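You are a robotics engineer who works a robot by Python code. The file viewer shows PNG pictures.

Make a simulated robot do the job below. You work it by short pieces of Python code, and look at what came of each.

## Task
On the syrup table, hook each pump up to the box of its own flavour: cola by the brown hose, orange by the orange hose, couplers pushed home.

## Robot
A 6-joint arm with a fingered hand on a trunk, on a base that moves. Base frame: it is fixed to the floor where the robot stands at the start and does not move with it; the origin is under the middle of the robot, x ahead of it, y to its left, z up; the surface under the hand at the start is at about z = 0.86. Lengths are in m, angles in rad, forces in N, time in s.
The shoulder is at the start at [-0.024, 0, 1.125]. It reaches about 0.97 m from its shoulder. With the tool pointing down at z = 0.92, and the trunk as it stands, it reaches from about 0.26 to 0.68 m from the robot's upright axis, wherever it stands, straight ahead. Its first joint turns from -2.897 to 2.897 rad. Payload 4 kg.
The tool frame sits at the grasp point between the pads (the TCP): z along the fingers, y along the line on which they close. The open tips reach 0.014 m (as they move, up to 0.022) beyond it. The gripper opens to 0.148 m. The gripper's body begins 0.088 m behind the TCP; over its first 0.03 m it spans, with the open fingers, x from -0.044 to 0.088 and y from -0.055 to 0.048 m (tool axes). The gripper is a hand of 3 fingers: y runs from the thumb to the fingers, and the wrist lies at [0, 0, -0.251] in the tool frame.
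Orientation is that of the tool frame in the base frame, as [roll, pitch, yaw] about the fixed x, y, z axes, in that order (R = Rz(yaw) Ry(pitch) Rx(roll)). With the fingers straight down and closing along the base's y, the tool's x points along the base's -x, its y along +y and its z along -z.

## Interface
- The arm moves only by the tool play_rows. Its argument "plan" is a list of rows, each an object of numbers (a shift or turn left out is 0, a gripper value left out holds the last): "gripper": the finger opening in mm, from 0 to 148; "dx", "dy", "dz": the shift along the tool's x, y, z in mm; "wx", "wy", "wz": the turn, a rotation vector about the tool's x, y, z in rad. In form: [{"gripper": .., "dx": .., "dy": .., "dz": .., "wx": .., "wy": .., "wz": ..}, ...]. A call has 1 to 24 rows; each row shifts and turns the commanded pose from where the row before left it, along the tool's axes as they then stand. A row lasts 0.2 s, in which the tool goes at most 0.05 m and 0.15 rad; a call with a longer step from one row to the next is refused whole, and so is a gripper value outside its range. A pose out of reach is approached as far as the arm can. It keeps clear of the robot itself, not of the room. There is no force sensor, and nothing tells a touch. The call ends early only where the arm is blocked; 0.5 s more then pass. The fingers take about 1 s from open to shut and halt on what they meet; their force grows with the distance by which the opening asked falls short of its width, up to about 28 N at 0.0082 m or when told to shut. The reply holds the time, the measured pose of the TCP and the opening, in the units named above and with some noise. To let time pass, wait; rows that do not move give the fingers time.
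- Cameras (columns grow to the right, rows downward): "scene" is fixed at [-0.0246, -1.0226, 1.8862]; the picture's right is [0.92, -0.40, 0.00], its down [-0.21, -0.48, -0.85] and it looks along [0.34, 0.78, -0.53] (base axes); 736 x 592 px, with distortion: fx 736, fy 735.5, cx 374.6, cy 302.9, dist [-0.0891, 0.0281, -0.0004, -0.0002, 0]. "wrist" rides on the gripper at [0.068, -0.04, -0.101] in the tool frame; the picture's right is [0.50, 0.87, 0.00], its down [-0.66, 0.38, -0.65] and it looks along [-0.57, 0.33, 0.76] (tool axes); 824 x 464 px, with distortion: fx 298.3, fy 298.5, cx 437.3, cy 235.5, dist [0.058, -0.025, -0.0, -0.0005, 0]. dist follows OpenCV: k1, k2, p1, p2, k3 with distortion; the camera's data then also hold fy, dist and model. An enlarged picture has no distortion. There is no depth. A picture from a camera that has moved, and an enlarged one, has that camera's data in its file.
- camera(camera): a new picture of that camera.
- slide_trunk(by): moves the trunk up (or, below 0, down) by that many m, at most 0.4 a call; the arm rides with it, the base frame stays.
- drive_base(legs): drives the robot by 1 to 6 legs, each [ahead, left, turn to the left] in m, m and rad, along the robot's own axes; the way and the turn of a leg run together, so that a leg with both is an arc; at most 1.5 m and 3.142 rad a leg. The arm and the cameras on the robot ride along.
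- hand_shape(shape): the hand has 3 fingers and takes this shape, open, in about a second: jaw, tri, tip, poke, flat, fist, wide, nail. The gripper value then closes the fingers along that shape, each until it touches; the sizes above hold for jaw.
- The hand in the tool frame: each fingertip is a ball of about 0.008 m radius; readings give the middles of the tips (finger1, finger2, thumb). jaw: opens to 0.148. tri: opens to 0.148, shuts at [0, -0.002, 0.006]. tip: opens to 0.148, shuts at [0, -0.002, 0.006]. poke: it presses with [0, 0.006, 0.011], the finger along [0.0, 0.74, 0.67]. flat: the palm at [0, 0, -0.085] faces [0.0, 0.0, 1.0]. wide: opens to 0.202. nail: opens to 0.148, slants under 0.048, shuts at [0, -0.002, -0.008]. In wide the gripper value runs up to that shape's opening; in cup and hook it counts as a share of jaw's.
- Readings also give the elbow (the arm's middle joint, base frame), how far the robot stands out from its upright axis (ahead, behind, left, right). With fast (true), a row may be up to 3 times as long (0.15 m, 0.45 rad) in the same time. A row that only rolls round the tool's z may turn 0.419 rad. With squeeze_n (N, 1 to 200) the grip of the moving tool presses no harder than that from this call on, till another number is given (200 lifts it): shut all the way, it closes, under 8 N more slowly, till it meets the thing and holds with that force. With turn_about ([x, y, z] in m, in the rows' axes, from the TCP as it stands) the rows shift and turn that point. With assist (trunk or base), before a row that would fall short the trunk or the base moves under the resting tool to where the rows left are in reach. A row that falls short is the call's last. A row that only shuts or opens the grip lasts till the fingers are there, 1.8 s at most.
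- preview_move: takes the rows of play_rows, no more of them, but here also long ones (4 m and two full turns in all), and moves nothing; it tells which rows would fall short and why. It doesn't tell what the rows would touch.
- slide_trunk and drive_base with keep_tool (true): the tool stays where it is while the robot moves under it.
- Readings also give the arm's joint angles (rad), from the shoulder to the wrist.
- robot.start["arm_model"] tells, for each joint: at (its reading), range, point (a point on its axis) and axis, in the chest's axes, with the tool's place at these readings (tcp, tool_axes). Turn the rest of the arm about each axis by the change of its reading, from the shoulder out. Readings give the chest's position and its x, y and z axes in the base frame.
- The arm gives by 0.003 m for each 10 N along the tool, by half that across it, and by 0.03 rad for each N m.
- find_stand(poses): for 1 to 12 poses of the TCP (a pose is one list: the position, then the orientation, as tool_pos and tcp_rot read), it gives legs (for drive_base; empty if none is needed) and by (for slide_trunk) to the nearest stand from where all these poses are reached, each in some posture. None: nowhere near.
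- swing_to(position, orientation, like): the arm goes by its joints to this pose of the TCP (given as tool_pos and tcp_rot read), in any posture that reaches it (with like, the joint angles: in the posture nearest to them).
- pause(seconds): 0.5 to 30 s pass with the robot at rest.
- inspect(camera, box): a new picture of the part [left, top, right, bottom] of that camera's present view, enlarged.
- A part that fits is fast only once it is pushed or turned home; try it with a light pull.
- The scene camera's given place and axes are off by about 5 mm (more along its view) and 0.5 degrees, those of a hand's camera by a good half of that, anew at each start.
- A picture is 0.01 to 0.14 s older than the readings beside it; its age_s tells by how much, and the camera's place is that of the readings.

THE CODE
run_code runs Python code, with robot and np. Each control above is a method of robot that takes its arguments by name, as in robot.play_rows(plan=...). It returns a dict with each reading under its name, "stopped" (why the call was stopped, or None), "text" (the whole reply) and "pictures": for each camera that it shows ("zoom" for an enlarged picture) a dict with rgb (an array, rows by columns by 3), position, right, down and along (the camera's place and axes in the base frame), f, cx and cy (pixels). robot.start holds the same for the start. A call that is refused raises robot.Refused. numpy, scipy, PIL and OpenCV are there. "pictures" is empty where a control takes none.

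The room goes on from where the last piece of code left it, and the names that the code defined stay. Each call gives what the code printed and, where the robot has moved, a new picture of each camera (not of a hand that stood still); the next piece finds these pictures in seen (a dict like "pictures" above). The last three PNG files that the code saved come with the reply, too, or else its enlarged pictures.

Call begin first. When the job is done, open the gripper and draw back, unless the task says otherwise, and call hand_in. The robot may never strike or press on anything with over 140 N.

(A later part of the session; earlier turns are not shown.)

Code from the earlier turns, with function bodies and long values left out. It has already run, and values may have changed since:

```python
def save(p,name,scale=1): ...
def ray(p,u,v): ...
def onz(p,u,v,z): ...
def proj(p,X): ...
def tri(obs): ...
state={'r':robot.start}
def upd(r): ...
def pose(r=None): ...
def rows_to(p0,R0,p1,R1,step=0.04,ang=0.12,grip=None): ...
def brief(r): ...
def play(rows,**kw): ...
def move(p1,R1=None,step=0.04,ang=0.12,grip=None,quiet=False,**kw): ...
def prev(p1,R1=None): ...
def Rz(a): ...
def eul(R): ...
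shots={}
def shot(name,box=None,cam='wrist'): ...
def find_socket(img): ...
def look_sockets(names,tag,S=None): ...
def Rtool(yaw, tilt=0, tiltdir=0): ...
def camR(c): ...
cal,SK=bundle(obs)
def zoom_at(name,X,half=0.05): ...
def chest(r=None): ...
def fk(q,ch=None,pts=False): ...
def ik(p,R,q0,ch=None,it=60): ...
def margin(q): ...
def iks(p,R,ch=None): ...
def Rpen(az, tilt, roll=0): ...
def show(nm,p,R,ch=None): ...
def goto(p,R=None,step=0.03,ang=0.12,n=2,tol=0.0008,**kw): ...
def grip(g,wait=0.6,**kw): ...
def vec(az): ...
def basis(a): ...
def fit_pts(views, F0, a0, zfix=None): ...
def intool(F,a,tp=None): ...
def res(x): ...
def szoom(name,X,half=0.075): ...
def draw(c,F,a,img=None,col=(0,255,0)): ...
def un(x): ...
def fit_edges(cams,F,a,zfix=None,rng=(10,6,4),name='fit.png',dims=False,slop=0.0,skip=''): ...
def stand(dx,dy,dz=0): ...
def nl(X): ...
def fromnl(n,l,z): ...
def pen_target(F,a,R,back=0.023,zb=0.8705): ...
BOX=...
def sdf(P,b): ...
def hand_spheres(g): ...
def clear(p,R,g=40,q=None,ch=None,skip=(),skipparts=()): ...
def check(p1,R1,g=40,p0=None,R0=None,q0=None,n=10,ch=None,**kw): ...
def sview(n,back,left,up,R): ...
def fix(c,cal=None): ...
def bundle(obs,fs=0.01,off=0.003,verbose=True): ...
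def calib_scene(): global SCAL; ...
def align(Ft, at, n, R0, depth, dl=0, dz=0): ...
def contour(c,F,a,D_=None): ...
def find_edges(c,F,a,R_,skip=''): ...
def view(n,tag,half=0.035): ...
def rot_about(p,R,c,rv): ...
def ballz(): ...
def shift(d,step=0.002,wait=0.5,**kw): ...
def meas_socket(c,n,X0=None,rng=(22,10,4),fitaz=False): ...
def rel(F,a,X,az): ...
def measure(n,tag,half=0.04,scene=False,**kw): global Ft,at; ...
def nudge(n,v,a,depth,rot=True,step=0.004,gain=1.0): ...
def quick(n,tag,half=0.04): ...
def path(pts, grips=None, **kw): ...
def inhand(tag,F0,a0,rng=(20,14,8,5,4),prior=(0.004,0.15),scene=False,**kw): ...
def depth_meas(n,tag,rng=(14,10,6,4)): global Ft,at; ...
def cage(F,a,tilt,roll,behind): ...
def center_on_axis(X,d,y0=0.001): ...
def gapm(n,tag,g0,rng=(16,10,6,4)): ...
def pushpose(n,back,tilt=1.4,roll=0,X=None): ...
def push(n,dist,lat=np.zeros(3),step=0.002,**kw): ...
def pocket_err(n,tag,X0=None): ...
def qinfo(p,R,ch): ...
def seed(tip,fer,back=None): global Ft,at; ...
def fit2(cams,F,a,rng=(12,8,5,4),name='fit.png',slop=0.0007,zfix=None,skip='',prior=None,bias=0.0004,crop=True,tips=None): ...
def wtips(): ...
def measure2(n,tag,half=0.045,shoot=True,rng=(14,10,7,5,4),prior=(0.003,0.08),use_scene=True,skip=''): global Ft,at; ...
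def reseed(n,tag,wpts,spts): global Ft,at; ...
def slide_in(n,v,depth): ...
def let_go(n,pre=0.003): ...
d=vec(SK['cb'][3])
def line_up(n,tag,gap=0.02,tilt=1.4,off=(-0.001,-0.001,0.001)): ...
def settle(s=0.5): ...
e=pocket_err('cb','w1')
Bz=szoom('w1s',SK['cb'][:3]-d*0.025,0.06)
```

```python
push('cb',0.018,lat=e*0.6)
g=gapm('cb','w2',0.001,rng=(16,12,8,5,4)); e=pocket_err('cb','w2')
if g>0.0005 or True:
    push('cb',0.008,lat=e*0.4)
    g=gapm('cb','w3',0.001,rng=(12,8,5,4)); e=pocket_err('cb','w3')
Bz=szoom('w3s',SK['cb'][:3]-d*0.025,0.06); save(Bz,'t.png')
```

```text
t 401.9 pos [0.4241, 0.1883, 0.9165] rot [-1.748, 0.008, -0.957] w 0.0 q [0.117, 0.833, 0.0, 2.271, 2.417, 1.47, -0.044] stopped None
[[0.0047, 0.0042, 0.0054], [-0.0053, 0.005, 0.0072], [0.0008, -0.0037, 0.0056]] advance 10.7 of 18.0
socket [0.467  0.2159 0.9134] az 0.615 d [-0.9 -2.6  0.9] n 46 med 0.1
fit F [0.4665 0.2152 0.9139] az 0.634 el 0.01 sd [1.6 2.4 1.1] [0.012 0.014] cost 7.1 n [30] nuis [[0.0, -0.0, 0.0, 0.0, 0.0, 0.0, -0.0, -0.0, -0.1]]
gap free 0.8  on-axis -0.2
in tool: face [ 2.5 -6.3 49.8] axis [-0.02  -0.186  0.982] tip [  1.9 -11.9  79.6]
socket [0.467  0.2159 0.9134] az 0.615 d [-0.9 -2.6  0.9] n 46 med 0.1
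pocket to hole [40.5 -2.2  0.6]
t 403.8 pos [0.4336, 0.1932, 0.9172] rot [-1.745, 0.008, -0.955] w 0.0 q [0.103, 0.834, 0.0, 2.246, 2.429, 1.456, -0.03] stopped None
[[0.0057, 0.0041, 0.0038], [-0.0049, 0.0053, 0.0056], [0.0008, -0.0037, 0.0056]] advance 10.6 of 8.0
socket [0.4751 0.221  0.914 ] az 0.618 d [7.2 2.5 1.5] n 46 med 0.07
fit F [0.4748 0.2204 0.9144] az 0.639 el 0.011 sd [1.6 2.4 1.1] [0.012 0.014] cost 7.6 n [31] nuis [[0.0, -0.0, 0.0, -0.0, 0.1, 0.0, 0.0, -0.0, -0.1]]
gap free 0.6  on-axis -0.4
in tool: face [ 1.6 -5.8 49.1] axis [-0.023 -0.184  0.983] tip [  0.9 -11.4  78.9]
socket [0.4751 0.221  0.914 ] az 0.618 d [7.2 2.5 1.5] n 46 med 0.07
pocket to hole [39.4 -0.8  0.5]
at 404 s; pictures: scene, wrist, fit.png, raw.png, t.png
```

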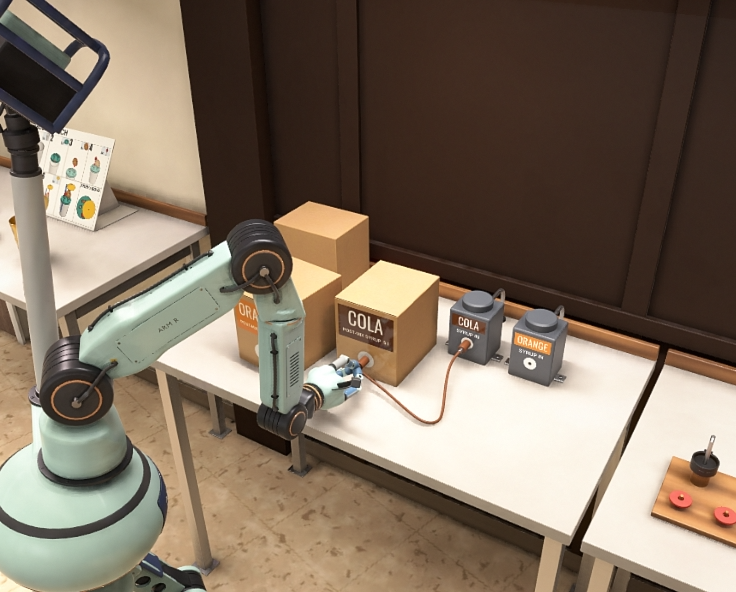

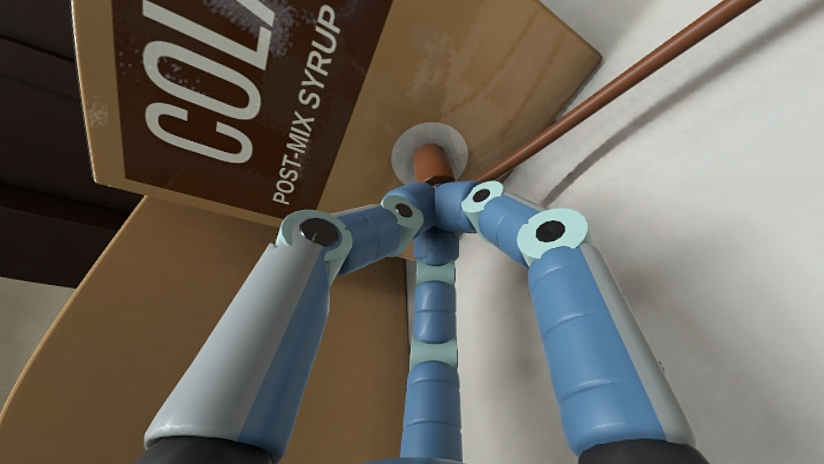

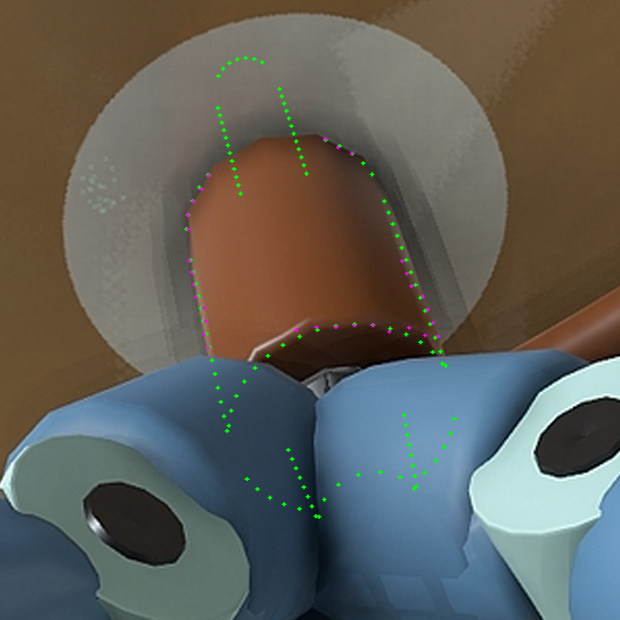

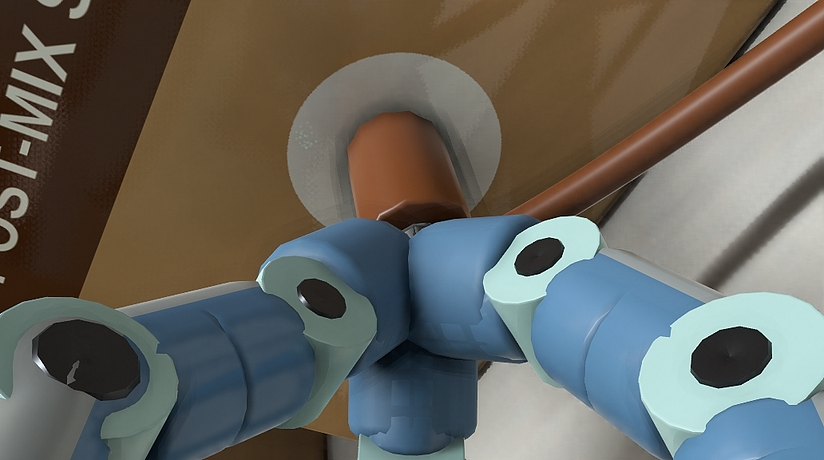

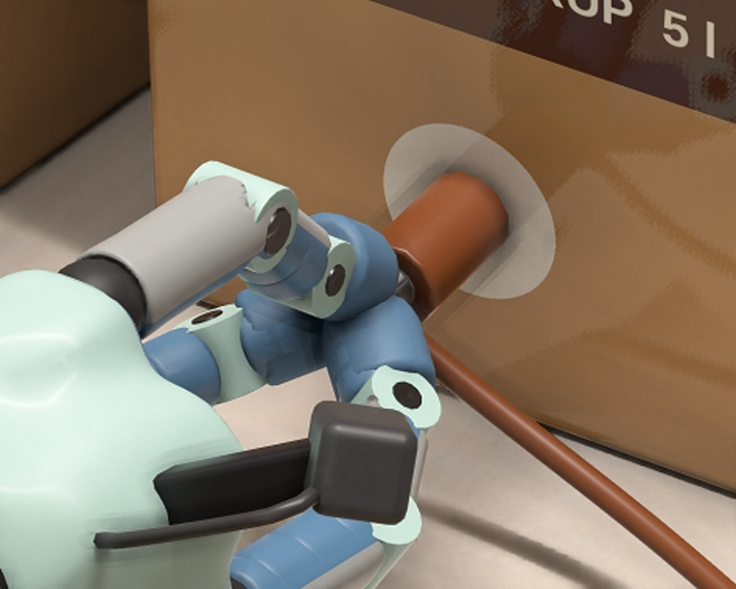

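```python
p,R=pose()
r=path([(p-d*s,R) for s in (0.004,0.009,0.015,0.025,0.035)]+[(p-d*0.038+[0,0,z],R) for z in (0.015,0.04,0.07)]); settle()
SK['cb'][:2]+=d[:2]*0.0095; BOX['cb']=(SK['cb'][:2],0.619,0.20,0.077,1.056)
pp,RR=fromnl(0.40,-0.12,1.12),Rpen(0.62,0.6)
print(check(pp,RR,0)); move(pp,RR,ang=0.08); grip(148,0.6)
Bz=szoom('t1',fromnl(0.56,-0.2,0.9),0.17)
```

```text
{'clear': (0.068, 'cb', 'tip'), 'margin': 0.15, 'jump': 0.3, 'err': 0.0, 'q': array([ 0.11, -0.01,  0.  ,  2.05,  0.73,  0.63,  1.89])}
t 408.9 pos [0.3983, 0.1318, 1.1187] rot [-2.54, 0.001, -0.948] w 0.0 q [0.113, -0.002, 0.0, 2.047, 0.733, 0.625, 1.878] stopped None
grip 148 w 0.1483 [[71.4, 40.8, 6.1], [-71.2, 40.8, 5.5], [0.0, -82.0, 5.4]]
at 411 s; pictures: scene, wrist, 742_zoom.png
```

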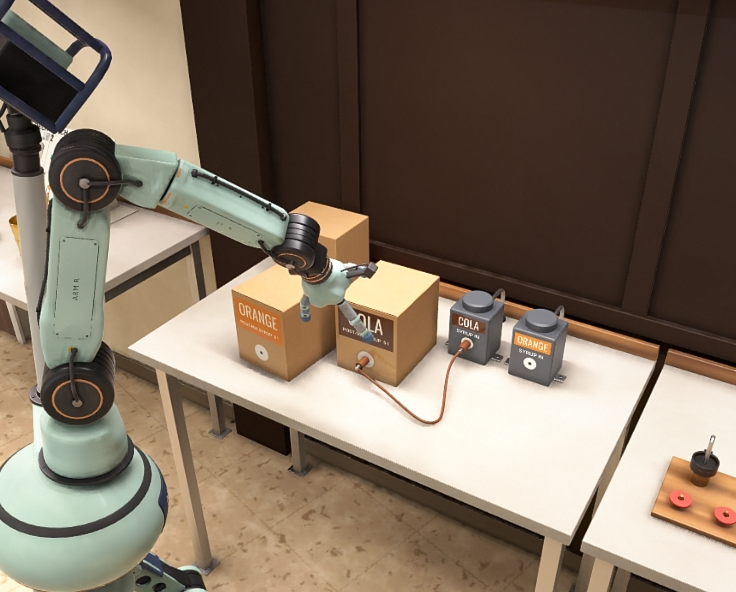

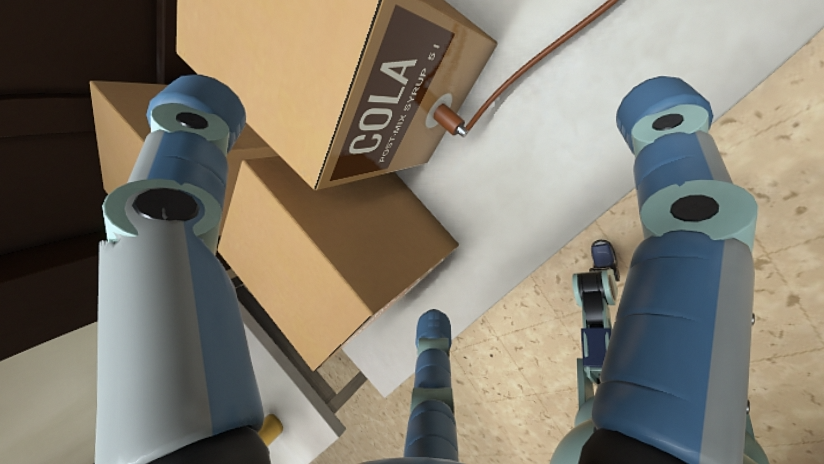

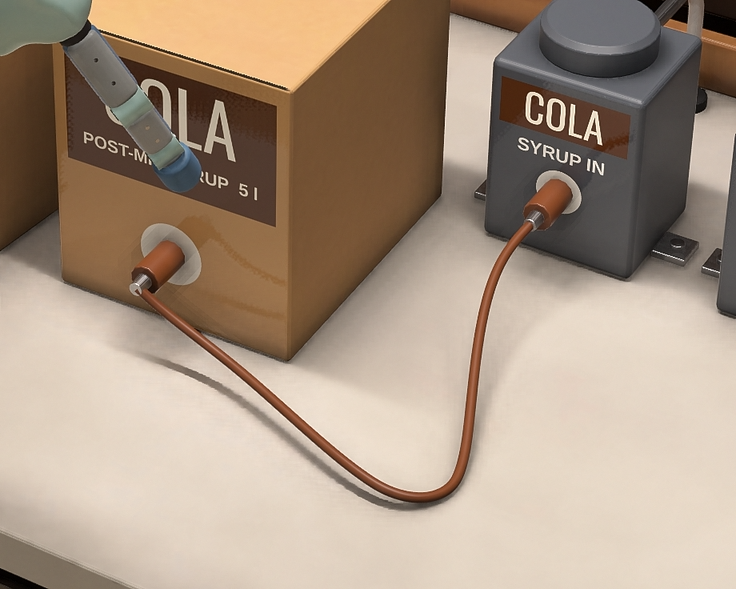

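```python
print(state['r']['robot x, y, heading'])
pp,RR=fromnl(0.42,-0.02,1.25),Rtool(-1.2)
print(check(pp,RR,148)); prev(pp,RR)
```

```text
[-0.0866, 0.0889, -0.004]
{'clear': (0.114, 'cb', 'tip'), 'margin': 0.47, 'jump': 0.24, 'err': 0.0, 'q': array([-0.32,  0.14,  0.  ,  1.34, -0.04,  1.53, -0.05])}
every row is in reach
fingertips at the last pose, as now bent (base frame): [[0.368, 0.304, 1.245], [0.419, 0.171, 1.245], [0.279, 0.194, 1.245]]
at 411 s; pictures: scene, wrist
```

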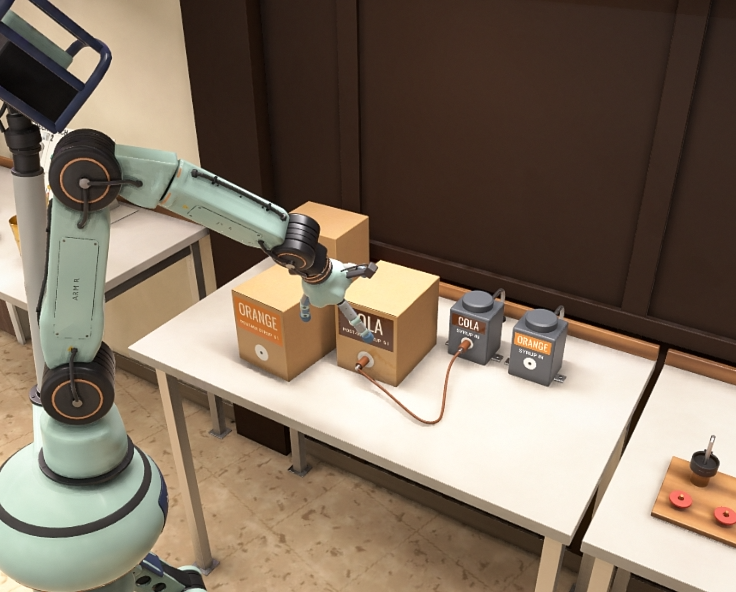

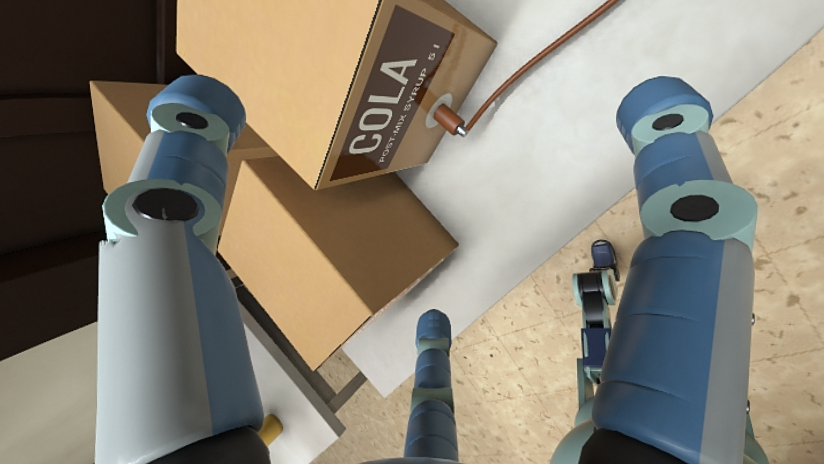

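```python
move(pp,RR)
r=upd(robot.drive_base(legs=[[-0.10,0.17,0]])); brief(r); print(r['robot x, y, heading']); settle()
pp,RR=fromnl(0.55,0.27,1.2),Rtool(-1.0)
c=check(pp,RR,148); print(c)
if c['margin']>0.05 and c['err']<0.001: move(pp,RR); settle()
```

```text
t 416.5 pos [0.3552, 0.2226, 1.2516] rot [-3.138, 0.0, 1.936] w 0.1483 q [-0.318, 0.147, 0.0, 1.33, -0.042, 1.543, -0.045] stopped None
t 419.0 pos [0.2553, 0.3912, 1.2508] rot [-3.136, 0.0, 1.928] w 0.1483 q [-0.318, 0.147, 0.0, 1.332, -0.04, 1.543, -0.045] stopped None
[-0.1849, 0.2553, 0.0]
{'clear': (0.131, 'ob', 'tip'), 'margin': 0.46, 'jump': 0.04, 'err': 0.0, 'q': array([-0.55,  0.44,  0.  ,  1.04, -0.07,  1.54, -0.03])}
t 420.8 pos [0.2938, 0.5353, 1.2018] rot [-3.139, -0.002, 2.141] w 0.1483 q [-0.552, 0.438, 0.0, 1.049, -0.068, 1.546, -0.023] stopped None
at 421 s; pictures: scene, wrist
```

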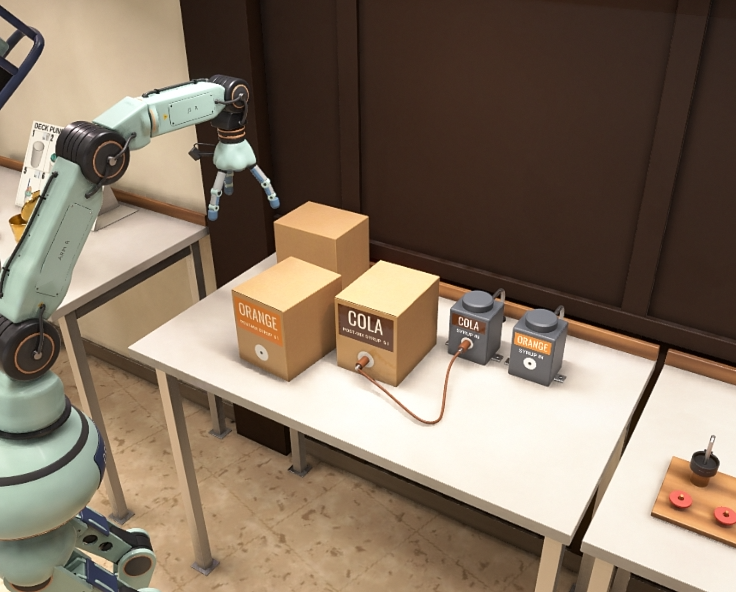

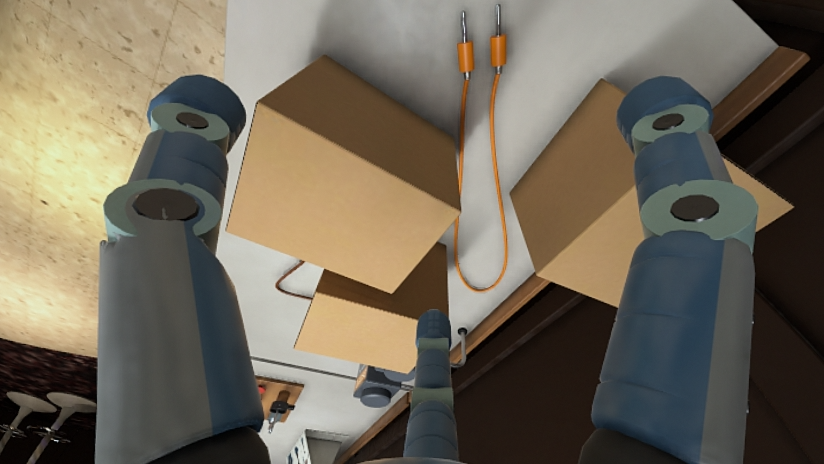

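```python
W2=fix(shot('x0'))
for nm,uv,z in [('obFLb',(325,55),0.86),('obBLb',(459,140),0.86),('obFLt',(257,103),1.053),('obBLt',(461,211),1.053),('obFRt',(227,231),1.053),('obBRt',(392,294),1.053),('3FLb',(603,78),0.86),('3FRb',(510,194),0.86),('3FRt',(536,275),1.06),('cbBLb',(446,245),0.86),('tabBL',(778,47),0.86)]:
    print(nm,nl(onz(W2,*uv,z)))
hose=[(467,76),(462,120),(460,190),(456,240),(460,272),(480,290),(500,278),(506,245),(498,180),(492,120),(499,72)]
H=np.array([onz(W2,*uv,0.863) for uv in hose]); print([nl(h)[:2].tolist() for h in H],np.linalg.norm(np.diff(H,axis=0),axis=1).sum())
FA,aA=fit_pts([(W2,dict(tip=(463,14),face=(465,43),fer=(467,78)))],fromnl(0.58,0.3,0.87),vec(2.7),zfix=0.8703)
FB,aB=fit_pts([(W2,dict(tip=(498,7),face=(499,37),fer=(499,73)))],fromnl(0.61,0.33,0.87),vec(2.7),zfix=0.8703)
A=zoom_at('x1',(FA+FB)/2,0.05)
FA,aA=fit2([A],FA,aA,zfix=0.8703,name='fit0.png'); FB,aB=fit2([A],FB,aB,zfix=0.8703); print(nl(FA),nl(FB))
```

```text
obFLb [0.422 0.205 0.86 ]
obBLb [0.626 0.19  0.86 ]
obFLt [0.422 0.208 1.053]
obBLt [0.615 0.194 1.053]
obFRt [0.411 0.056 1.053]
obBRt [0.603 0.038 1.053]
3FLb [0.751 0.348 0.86 ]
3FRb [0.752 0.148 0.86 ]
3FRt [0.737 0.159 1.06 ]
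cbBLb [ 0.713 -0.007  0.86 ]
tabBL [0.914 0.473 0.86 ]
[[0.591, 0.27], [0.614, 0.218], [0.671, 0.117], [0.722, 0.016], [0.775, -0.059], [0.845, -0.09], [0.861, -0.035], [0.815, 0.05], [0.717, 0.162], [0.652, 0.238], [0.626, 0.293]] 0.9168695823685963
fit F [0.2943 0.5719 0.8702] az 2.81 el -0.043 sd [0.7 0.7 0.5] [0.003 0.014] cost 13.2 n [86] nuis [[0.0, -0.0, -0.3, -0.0, 0.0, -0.3, -0.2, 0.0, -0.3]]
fit F [0.3066 0.6092 0.8702] az 2.826 el 0.003 sd [0.7 0.7 0.5] [0.003 0.012] cost 9.0 n [98] nuis [[0.0, -0.0, -0.2, 0.1, 0.1, -0.1, -0.0, -0.0, -0.3]]
[0.569 0.3   0.87 ] [0.6   0.324 0.87 ]
at 421 s; pictures: fit0.png, fit.png
```

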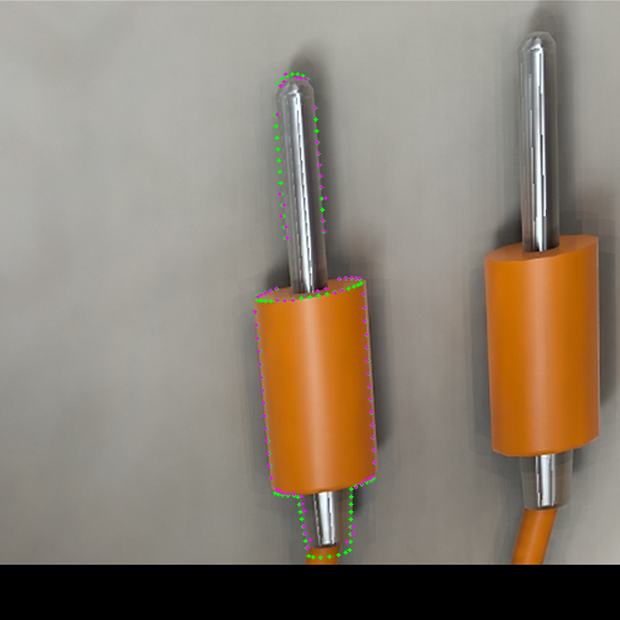

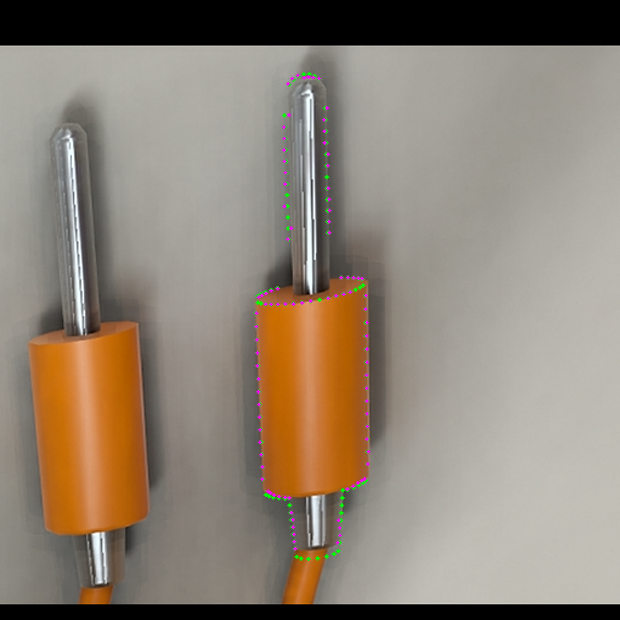

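```python
BOX['ob']=(SK['ob'][:2],0.52,0.205,0.078,1.056); BOX['third']=(fromnl(0.745,0.248,0)[:2],0.61,0.17,0.102,1.065)
azA=np.arctan2(aA[1],aA[0]); RB=Rtool(azA-np.pi); cA=FA-vec(azA)*0.015
tgt=cA+RB[:,1]*0.004; tgt[2]=0.876
grip(40,0.6,squeeze_n=10)
p0,R0=pose();q0=state['r']['joint angles']
for w in [(tgt+[0,0,0.22],RB),(tgt+[0,0,0.03],RB),(tgt,RB)]:
    c=check(*w,40,p0,R0,q0,skip=('table',)); print(c); p0,R0,q0=w[0],w[1],c['q']
if c['clear'][0]>0.012 and c['err']<0.001:
    move(tgt+[0,0,0.22],RB); goto(tgt+[0,0,0.03],RB,step=0.02,n=1)
    A=zoom_at('x2',cA,0.045)
    FA,aA=fit2([A],FA,aA,zfix=0.8703,rng=(20,14,8,5,4)); intool(FA,aA)
```

```text
grip 40 w 0.0403 [[24.3, 14.6, 5.8], [-23.6, 13.8, 6.5], [0.5, -27.3, 5.4]]
{'clear': (0.078, 'ob', 'dist'), 'margin': 0.49, 'jump': 0.06, 'err': 0.0, 'q': array([-0.58,  0.56,  0.  ,  1.15, -0.07,  1.32, -0.65])}
{'clear': (0.054, 'ob', 'palm'), 'margin': 0.73, 'jump': 0.05, 'err': 0.0, 'q': array([-0.55,  0.75,  0.  ,  1.37, -0.09,  0.91, -0.64])}
{'clear': (0.054, 'ob', 'palm'), 'margin': 1.1, 'jump': 0.01, 'err': 0.0, 'q': array([-0.55,  0.8 ,  0.  ,  1.37, -0.09,  0.86, -0.64])}
t 426.1 pos [0.3116, 0.5719, 1.0953] rot [3.141, 0.001, 2.813] w 0.0403 q [-0.578, 0.565, 0.0, 1.141, -0.075, 1.325, -0.653] stopped None
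t 430.2 pos [0.3104, 0.5709, 0.9044] rot [-3.134, 0.002, 2.811] w 0.0403 q [-0.557, 0.759, 0.0, 1.36, -0.094, 0.918, -0.634] stopped None
fit F [0.2949 0.5717 0.8703] az 2.81 el -0.012 sd [0.8 0.7 0.5] [0.004 0.011] cost 4.1 n [90] nuis [[0.0, 0.0, 0.0, 0.2, 0.4, 0.4, -0.1, 0.1, 0.0]]
in tool: face [15.  -4.  34.1] axis [1.    0.001 0.01 ] tip [45.3 -4.  34.4]
at 430 s; pictures: scene, wrist, fit.png
```

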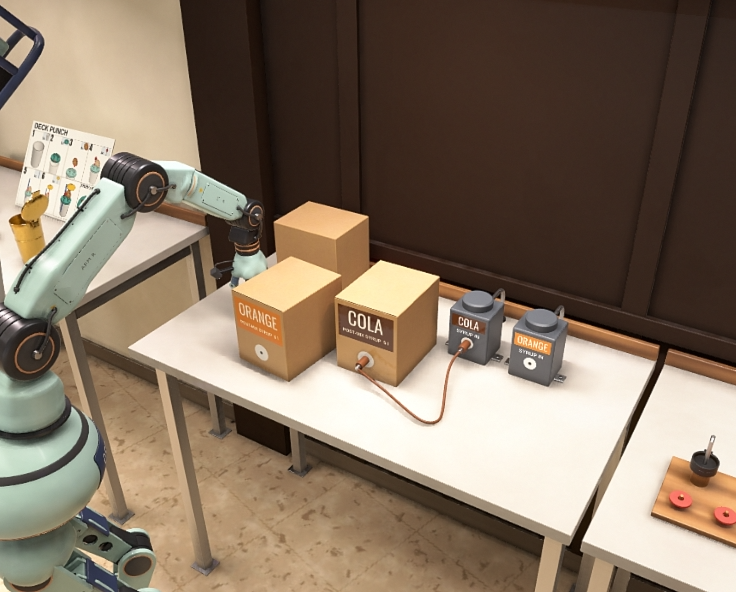

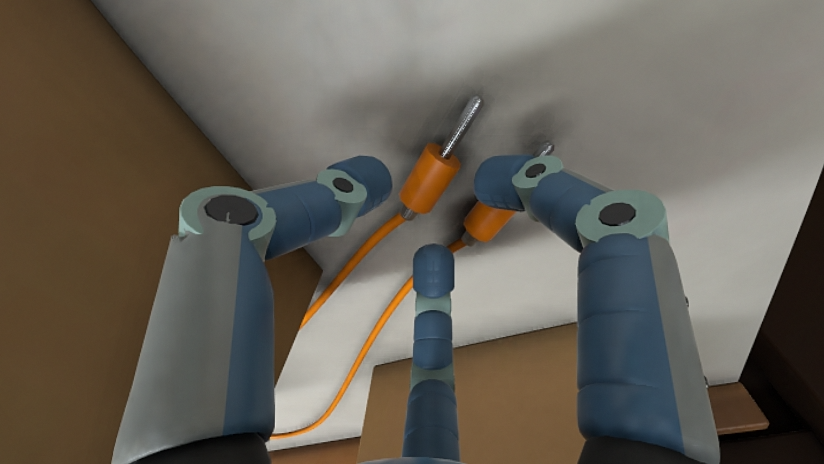

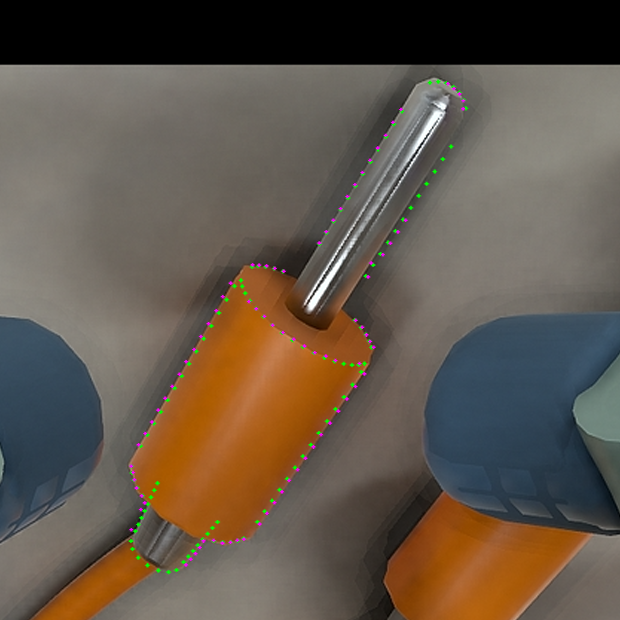

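```python
import inspect as _i
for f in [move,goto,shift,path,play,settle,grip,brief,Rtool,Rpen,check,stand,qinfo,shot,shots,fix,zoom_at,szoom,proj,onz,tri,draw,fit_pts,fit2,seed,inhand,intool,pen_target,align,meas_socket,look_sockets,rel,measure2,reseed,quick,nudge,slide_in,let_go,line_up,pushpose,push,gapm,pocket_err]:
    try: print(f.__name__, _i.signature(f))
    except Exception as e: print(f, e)
print(pose())
print(tgt, FA, aA, FB, aB, azA)
print(BOX)
r=robot.camera(camera='scene')
from PIL import Image
Image.fromarray(r['pictures']['scene']['rgb']).resize((1472,1184),Image.LANCZOS).save('s.png')
r=robot.camera(camera='wrist')
Image.fromarray(r['pictures']['wrist']['rgb']).save('w.png')
print(r['text'])
```

```text
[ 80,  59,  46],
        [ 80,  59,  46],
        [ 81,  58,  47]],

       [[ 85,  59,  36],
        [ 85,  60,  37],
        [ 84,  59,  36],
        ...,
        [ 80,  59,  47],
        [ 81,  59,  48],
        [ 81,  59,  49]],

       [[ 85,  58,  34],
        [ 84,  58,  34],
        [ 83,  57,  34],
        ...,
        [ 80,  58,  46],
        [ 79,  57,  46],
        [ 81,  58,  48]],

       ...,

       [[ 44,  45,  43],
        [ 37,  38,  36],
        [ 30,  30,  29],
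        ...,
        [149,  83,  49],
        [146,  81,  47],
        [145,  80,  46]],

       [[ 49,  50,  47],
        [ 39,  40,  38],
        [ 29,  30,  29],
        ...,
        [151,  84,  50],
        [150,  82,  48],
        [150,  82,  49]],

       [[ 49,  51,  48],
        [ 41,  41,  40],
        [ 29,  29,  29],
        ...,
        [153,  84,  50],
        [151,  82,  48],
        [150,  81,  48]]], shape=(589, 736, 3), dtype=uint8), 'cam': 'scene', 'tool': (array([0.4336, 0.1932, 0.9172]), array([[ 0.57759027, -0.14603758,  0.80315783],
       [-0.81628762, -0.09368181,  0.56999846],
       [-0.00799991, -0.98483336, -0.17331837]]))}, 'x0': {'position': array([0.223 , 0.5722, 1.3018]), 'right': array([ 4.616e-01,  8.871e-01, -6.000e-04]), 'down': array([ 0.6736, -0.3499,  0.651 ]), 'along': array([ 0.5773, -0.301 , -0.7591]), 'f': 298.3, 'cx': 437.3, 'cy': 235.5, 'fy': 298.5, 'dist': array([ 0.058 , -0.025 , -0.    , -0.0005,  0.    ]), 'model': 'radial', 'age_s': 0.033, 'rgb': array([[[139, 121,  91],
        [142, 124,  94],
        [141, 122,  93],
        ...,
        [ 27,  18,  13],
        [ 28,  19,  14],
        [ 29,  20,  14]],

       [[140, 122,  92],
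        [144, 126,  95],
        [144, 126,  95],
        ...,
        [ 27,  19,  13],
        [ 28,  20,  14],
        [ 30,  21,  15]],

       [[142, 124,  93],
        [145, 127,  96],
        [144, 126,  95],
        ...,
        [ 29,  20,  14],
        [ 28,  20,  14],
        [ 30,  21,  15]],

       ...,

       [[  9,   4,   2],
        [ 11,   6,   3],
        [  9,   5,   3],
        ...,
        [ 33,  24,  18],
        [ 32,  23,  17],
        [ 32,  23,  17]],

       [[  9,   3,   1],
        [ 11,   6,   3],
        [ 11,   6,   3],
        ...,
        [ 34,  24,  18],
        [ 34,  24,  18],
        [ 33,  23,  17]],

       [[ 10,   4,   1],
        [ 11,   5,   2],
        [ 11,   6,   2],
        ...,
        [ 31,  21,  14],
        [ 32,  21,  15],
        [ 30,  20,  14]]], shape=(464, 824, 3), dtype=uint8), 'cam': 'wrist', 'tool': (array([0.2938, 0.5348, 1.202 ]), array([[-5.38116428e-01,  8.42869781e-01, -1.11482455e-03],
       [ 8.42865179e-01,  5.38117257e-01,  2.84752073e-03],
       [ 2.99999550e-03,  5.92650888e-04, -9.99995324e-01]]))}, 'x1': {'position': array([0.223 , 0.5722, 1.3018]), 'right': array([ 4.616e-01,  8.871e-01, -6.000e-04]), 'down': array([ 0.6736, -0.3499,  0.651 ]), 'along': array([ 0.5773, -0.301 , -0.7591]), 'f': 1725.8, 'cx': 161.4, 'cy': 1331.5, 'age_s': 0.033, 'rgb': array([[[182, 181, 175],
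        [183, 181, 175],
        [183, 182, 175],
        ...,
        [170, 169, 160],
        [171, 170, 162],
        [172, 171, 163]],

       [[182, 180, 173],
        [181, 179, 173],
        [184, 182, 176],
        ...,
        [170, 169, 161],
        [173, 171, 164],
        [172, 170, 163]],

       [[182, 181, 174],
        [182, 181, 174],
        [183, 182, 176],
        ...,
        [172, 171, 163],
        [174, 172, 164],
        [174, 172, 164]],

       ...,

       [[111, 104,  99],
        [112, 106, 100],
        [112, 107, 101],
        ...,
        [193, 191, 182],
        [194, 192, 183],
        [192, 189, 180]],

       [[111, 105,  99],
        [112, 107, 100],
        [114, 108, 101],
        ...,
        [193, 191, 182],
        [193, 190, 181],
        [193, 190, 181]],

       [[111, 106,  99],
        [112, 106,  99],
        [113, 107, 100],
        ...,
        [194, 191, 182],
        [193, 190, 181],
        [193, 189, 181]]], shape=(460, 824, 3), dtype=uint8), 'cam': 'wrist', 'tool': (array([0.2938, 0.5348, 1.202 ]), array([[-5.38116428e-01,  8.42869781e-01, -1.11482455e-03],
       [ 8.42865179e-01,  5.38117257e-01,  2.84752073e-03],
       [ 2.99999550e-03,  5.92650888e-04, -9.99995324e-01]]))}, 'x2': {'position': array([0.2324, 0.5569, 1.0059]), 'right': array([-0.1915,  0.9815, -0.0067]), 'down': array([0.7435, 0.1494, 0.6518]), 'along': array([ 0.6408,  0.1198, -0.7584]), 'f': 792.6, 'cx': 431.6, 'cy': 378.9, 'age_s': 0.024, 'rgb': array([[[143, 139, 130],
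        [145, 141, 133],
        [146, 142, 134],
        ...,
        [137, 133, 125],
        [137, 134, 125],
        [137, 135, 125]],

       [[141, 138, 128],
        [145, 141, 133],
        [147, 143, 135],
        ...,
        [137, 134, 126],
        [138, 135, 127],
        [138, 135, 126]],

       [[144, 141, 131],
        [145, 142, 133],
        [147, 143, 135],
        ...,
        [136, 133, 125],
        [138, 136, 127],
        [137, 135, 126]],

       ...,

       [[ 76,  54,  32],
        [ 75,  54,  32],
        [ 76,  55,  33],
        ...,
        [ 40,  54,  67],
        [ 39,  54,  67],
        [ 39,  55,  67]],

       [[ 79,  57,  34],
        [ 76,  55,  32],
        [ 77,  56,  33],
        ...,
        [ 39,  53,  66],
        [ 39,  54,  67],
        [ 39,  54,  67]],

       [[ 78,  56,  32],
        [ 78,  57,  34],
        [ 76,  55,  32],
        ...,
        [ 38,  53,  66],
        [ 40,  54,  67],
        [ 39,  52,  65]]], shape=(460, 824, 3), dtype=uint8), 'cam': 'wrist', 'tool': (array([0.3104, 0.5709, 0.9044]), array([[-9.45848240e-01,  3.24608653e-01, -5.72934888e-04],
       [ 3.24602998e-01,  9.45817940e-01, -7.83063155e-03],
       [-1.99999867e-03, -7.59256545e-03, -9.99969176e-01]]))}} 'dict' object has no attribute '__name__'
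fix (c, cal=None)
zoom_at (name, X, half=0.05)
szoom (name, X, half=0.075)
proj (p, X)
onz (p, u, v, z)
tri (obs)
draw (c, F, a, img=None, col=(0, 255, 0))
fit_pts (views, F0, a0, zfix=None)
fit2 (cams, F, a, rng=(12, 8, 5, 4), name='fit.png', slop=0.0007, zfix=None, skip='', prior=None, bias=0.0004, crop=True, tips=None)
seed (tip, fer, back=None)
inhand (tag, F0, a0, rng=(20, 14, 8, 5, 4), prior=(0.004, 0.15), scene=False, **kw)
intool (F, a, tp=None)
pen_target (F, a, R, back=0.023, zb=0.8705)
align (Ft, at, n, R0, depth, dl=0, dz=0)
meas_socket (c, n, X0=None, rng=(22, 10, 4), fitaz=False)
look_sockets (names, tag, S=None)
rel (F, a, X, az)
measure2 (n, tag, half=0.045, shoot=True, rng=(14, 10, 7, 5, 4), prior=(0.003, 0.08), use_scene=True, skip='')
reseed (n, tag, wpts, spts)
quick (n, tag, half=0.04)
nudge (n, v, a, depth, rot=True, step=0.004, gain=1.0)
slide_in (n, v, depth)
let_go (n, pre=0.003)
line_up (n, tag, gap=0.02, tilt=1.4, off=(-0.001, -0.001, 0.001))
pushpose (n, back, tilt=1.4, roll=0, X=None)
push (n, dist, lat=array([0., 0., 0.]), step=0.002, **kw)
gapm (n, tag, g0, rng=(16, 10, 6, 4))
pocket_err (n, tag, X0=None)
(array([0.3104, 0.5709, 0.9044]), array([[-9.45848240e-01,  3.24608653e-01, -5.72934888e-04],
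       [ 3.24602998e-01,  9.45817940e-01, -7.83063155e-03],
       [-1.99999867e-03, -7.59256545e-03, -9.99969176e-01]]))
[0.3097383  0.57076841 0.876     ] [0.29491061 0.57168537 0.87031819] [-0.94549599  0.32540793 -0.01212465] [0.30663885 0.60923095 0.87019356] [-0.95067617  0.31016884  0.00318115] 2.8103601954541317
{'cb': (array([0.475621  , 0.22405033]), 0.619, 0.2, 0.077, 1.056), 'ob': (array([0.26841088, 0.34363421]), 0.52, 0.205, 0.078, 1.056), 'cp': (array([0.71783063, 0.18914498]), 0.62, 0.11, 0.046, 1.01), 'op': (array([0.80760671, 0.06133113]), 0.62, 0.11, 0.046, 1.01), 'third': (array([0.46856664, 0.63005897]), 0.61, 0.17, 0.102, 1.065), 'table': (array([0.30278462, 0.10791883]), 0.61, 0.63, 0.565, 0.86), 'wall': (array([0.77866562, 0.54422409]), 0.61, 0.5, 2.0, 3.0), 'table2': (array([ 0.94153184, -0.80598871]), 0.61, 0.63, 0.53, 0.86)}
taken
at 430 s; pictures: s.png, w.png
```

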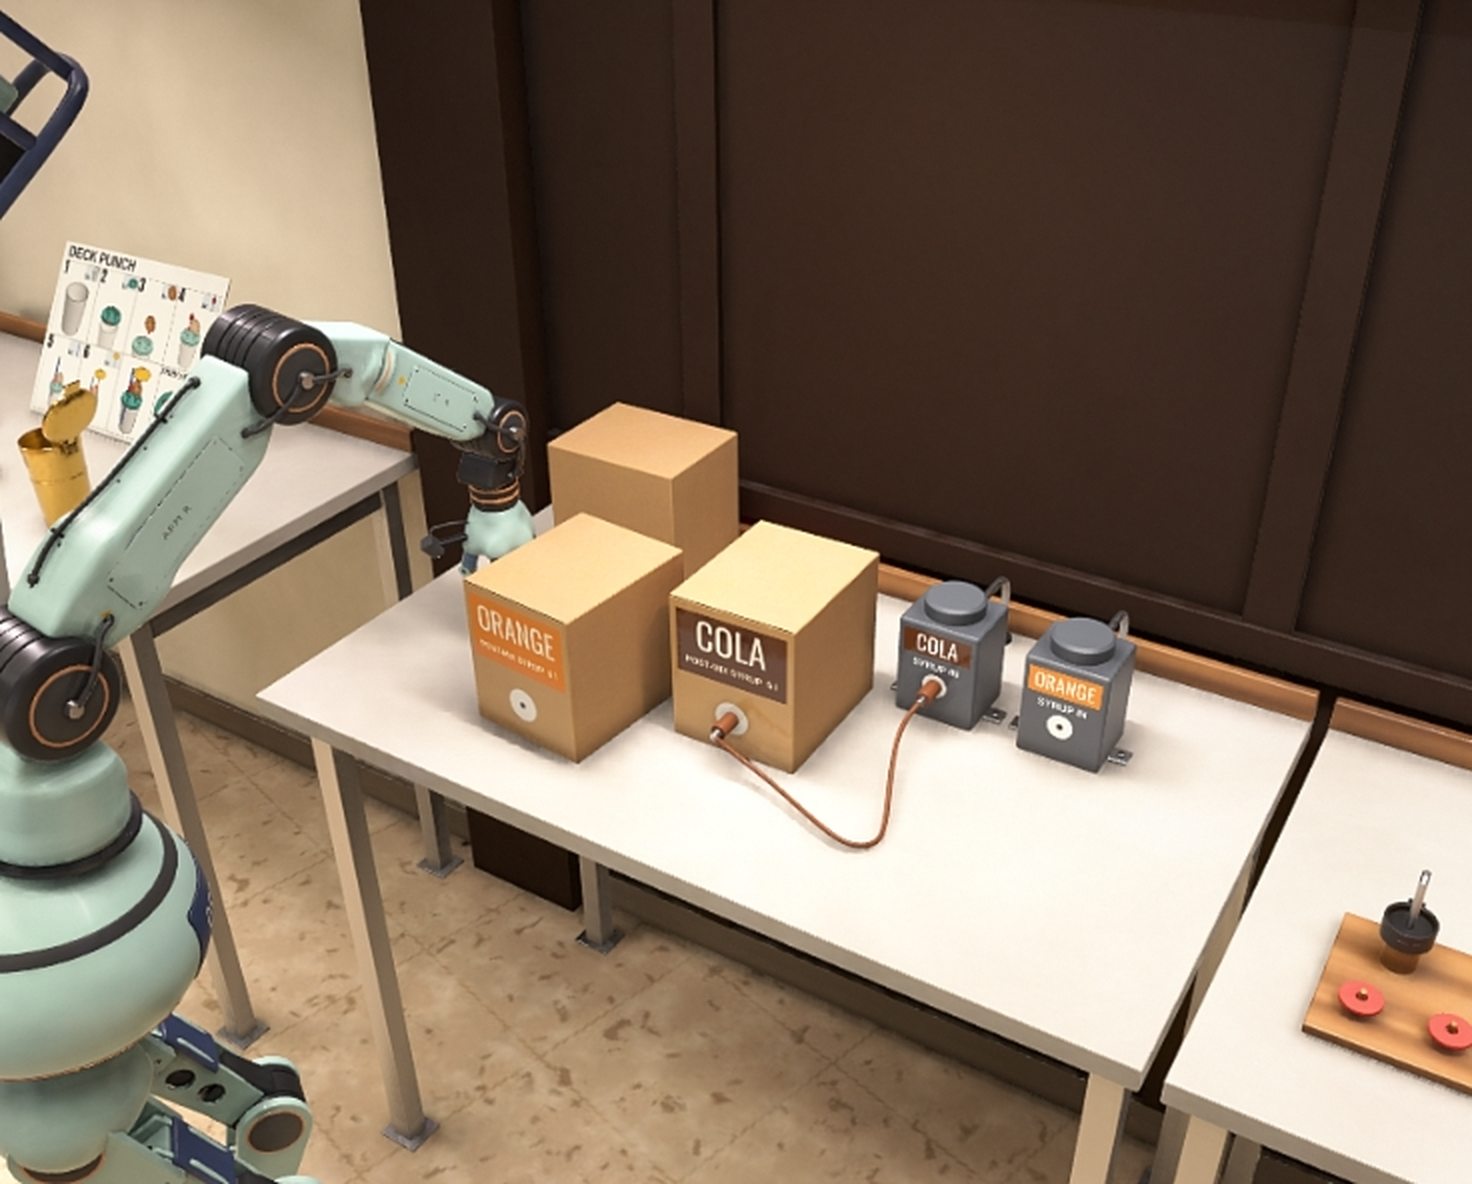

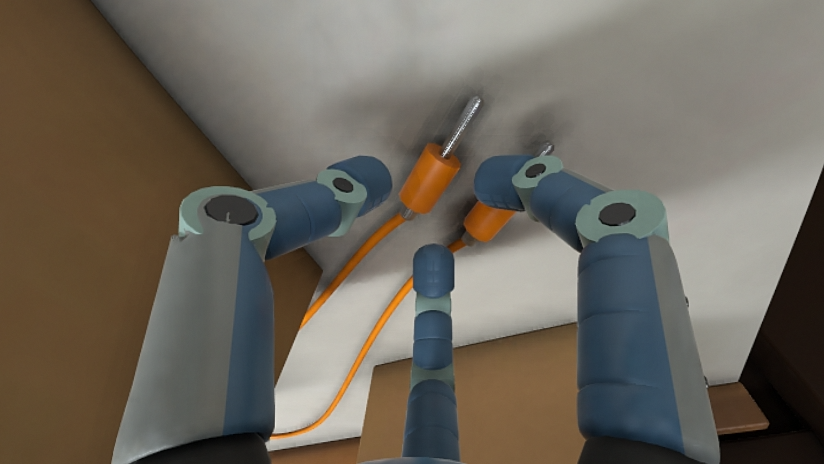

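```python
goto(tgt,RB,step=0.006,n=1)
print(ballz())
save(shot('t'),'a.png')
grip(0,0.5,squeeze_n=10)
save(shot('t'),'b.png')
```

```text
t 433.2 pos [0.3092, 0.569, 0.8759] rot [3.139, -0.007, 2.801] w 0.0402 q [-0.545, 0.799, 0.0, 1.372, -0.082, 0.862, -0.641] stopped None
[0.8703 0.8693 0.8703]
grip 0 w 0.0259 [[13.2, 9.5, 3.3], [-15.2, 9.7, 4.3], [0.1, -18.7, 5.3]]
at 435 s; pictures: scene, wrist, a.png, b.png
```

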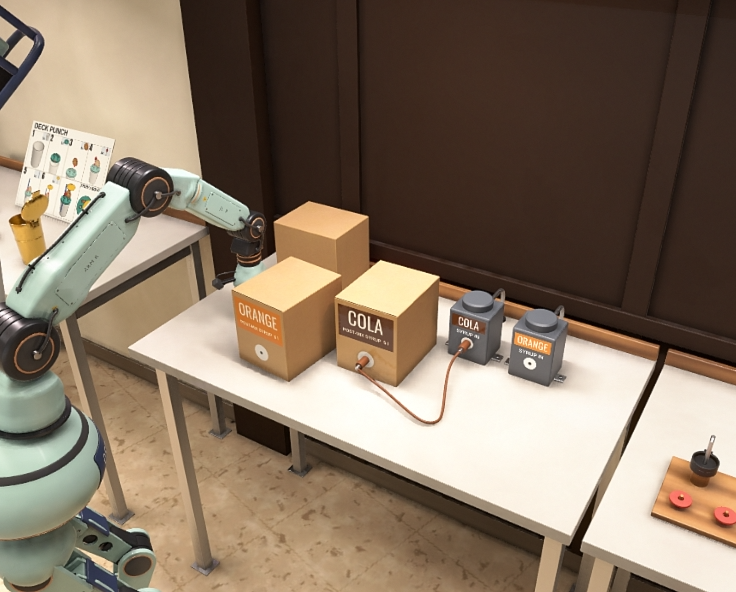

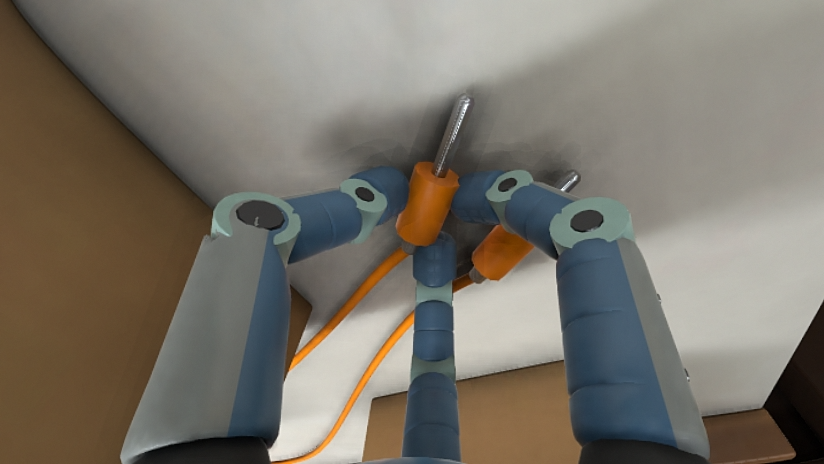

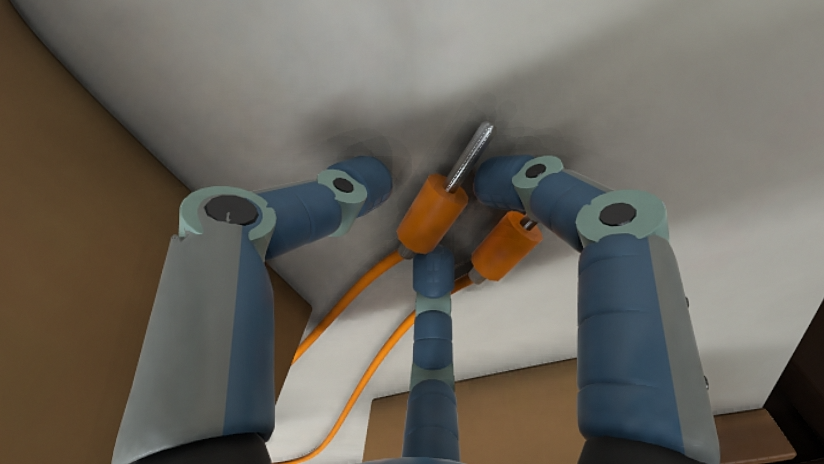

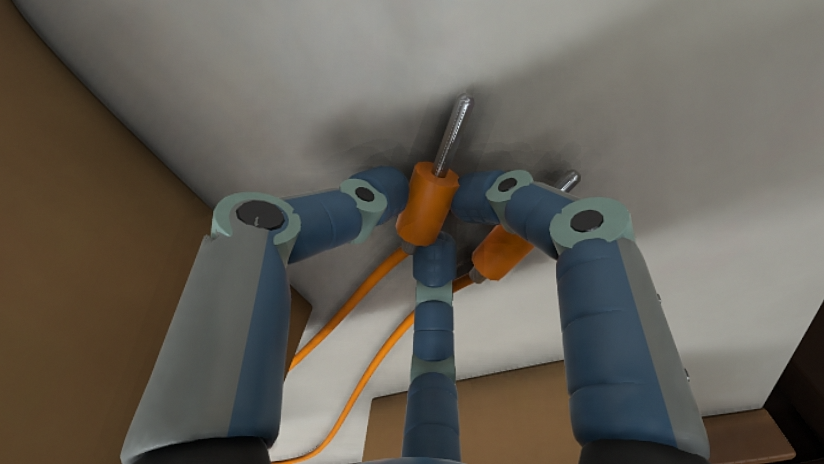

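```python
r=shift([0,0,0.03],step=0.005); brief(r); print(r['fingertips'])
p,R=pose()
Ft=np.array([0.015,-0.008,-0.001]); at=np.array([0.95,-0.25,-0.1]); at/=np.linalg.norm(at)
W=shot('t'); save(W,'a.png',2)
z=zoom_at('ih',p,0.045); save(z,'b.png')
```

```text
t 437.5 pos [0.3094, 0.5685, 0.9052] rot [3.14, -0.005, 2.806] w 0.025 q [-0.548, 0.752, 0.0, 1.368, -0.082, 0.911, -0.644] stopped None
[[0.0133, 0.009, 0.0048], [-0.0156, 0.0103, 0.0048], [0.0001, -0.0187, 0.0053]]
at 438 s; pictures: scene, wrist, a.png, b.png
```

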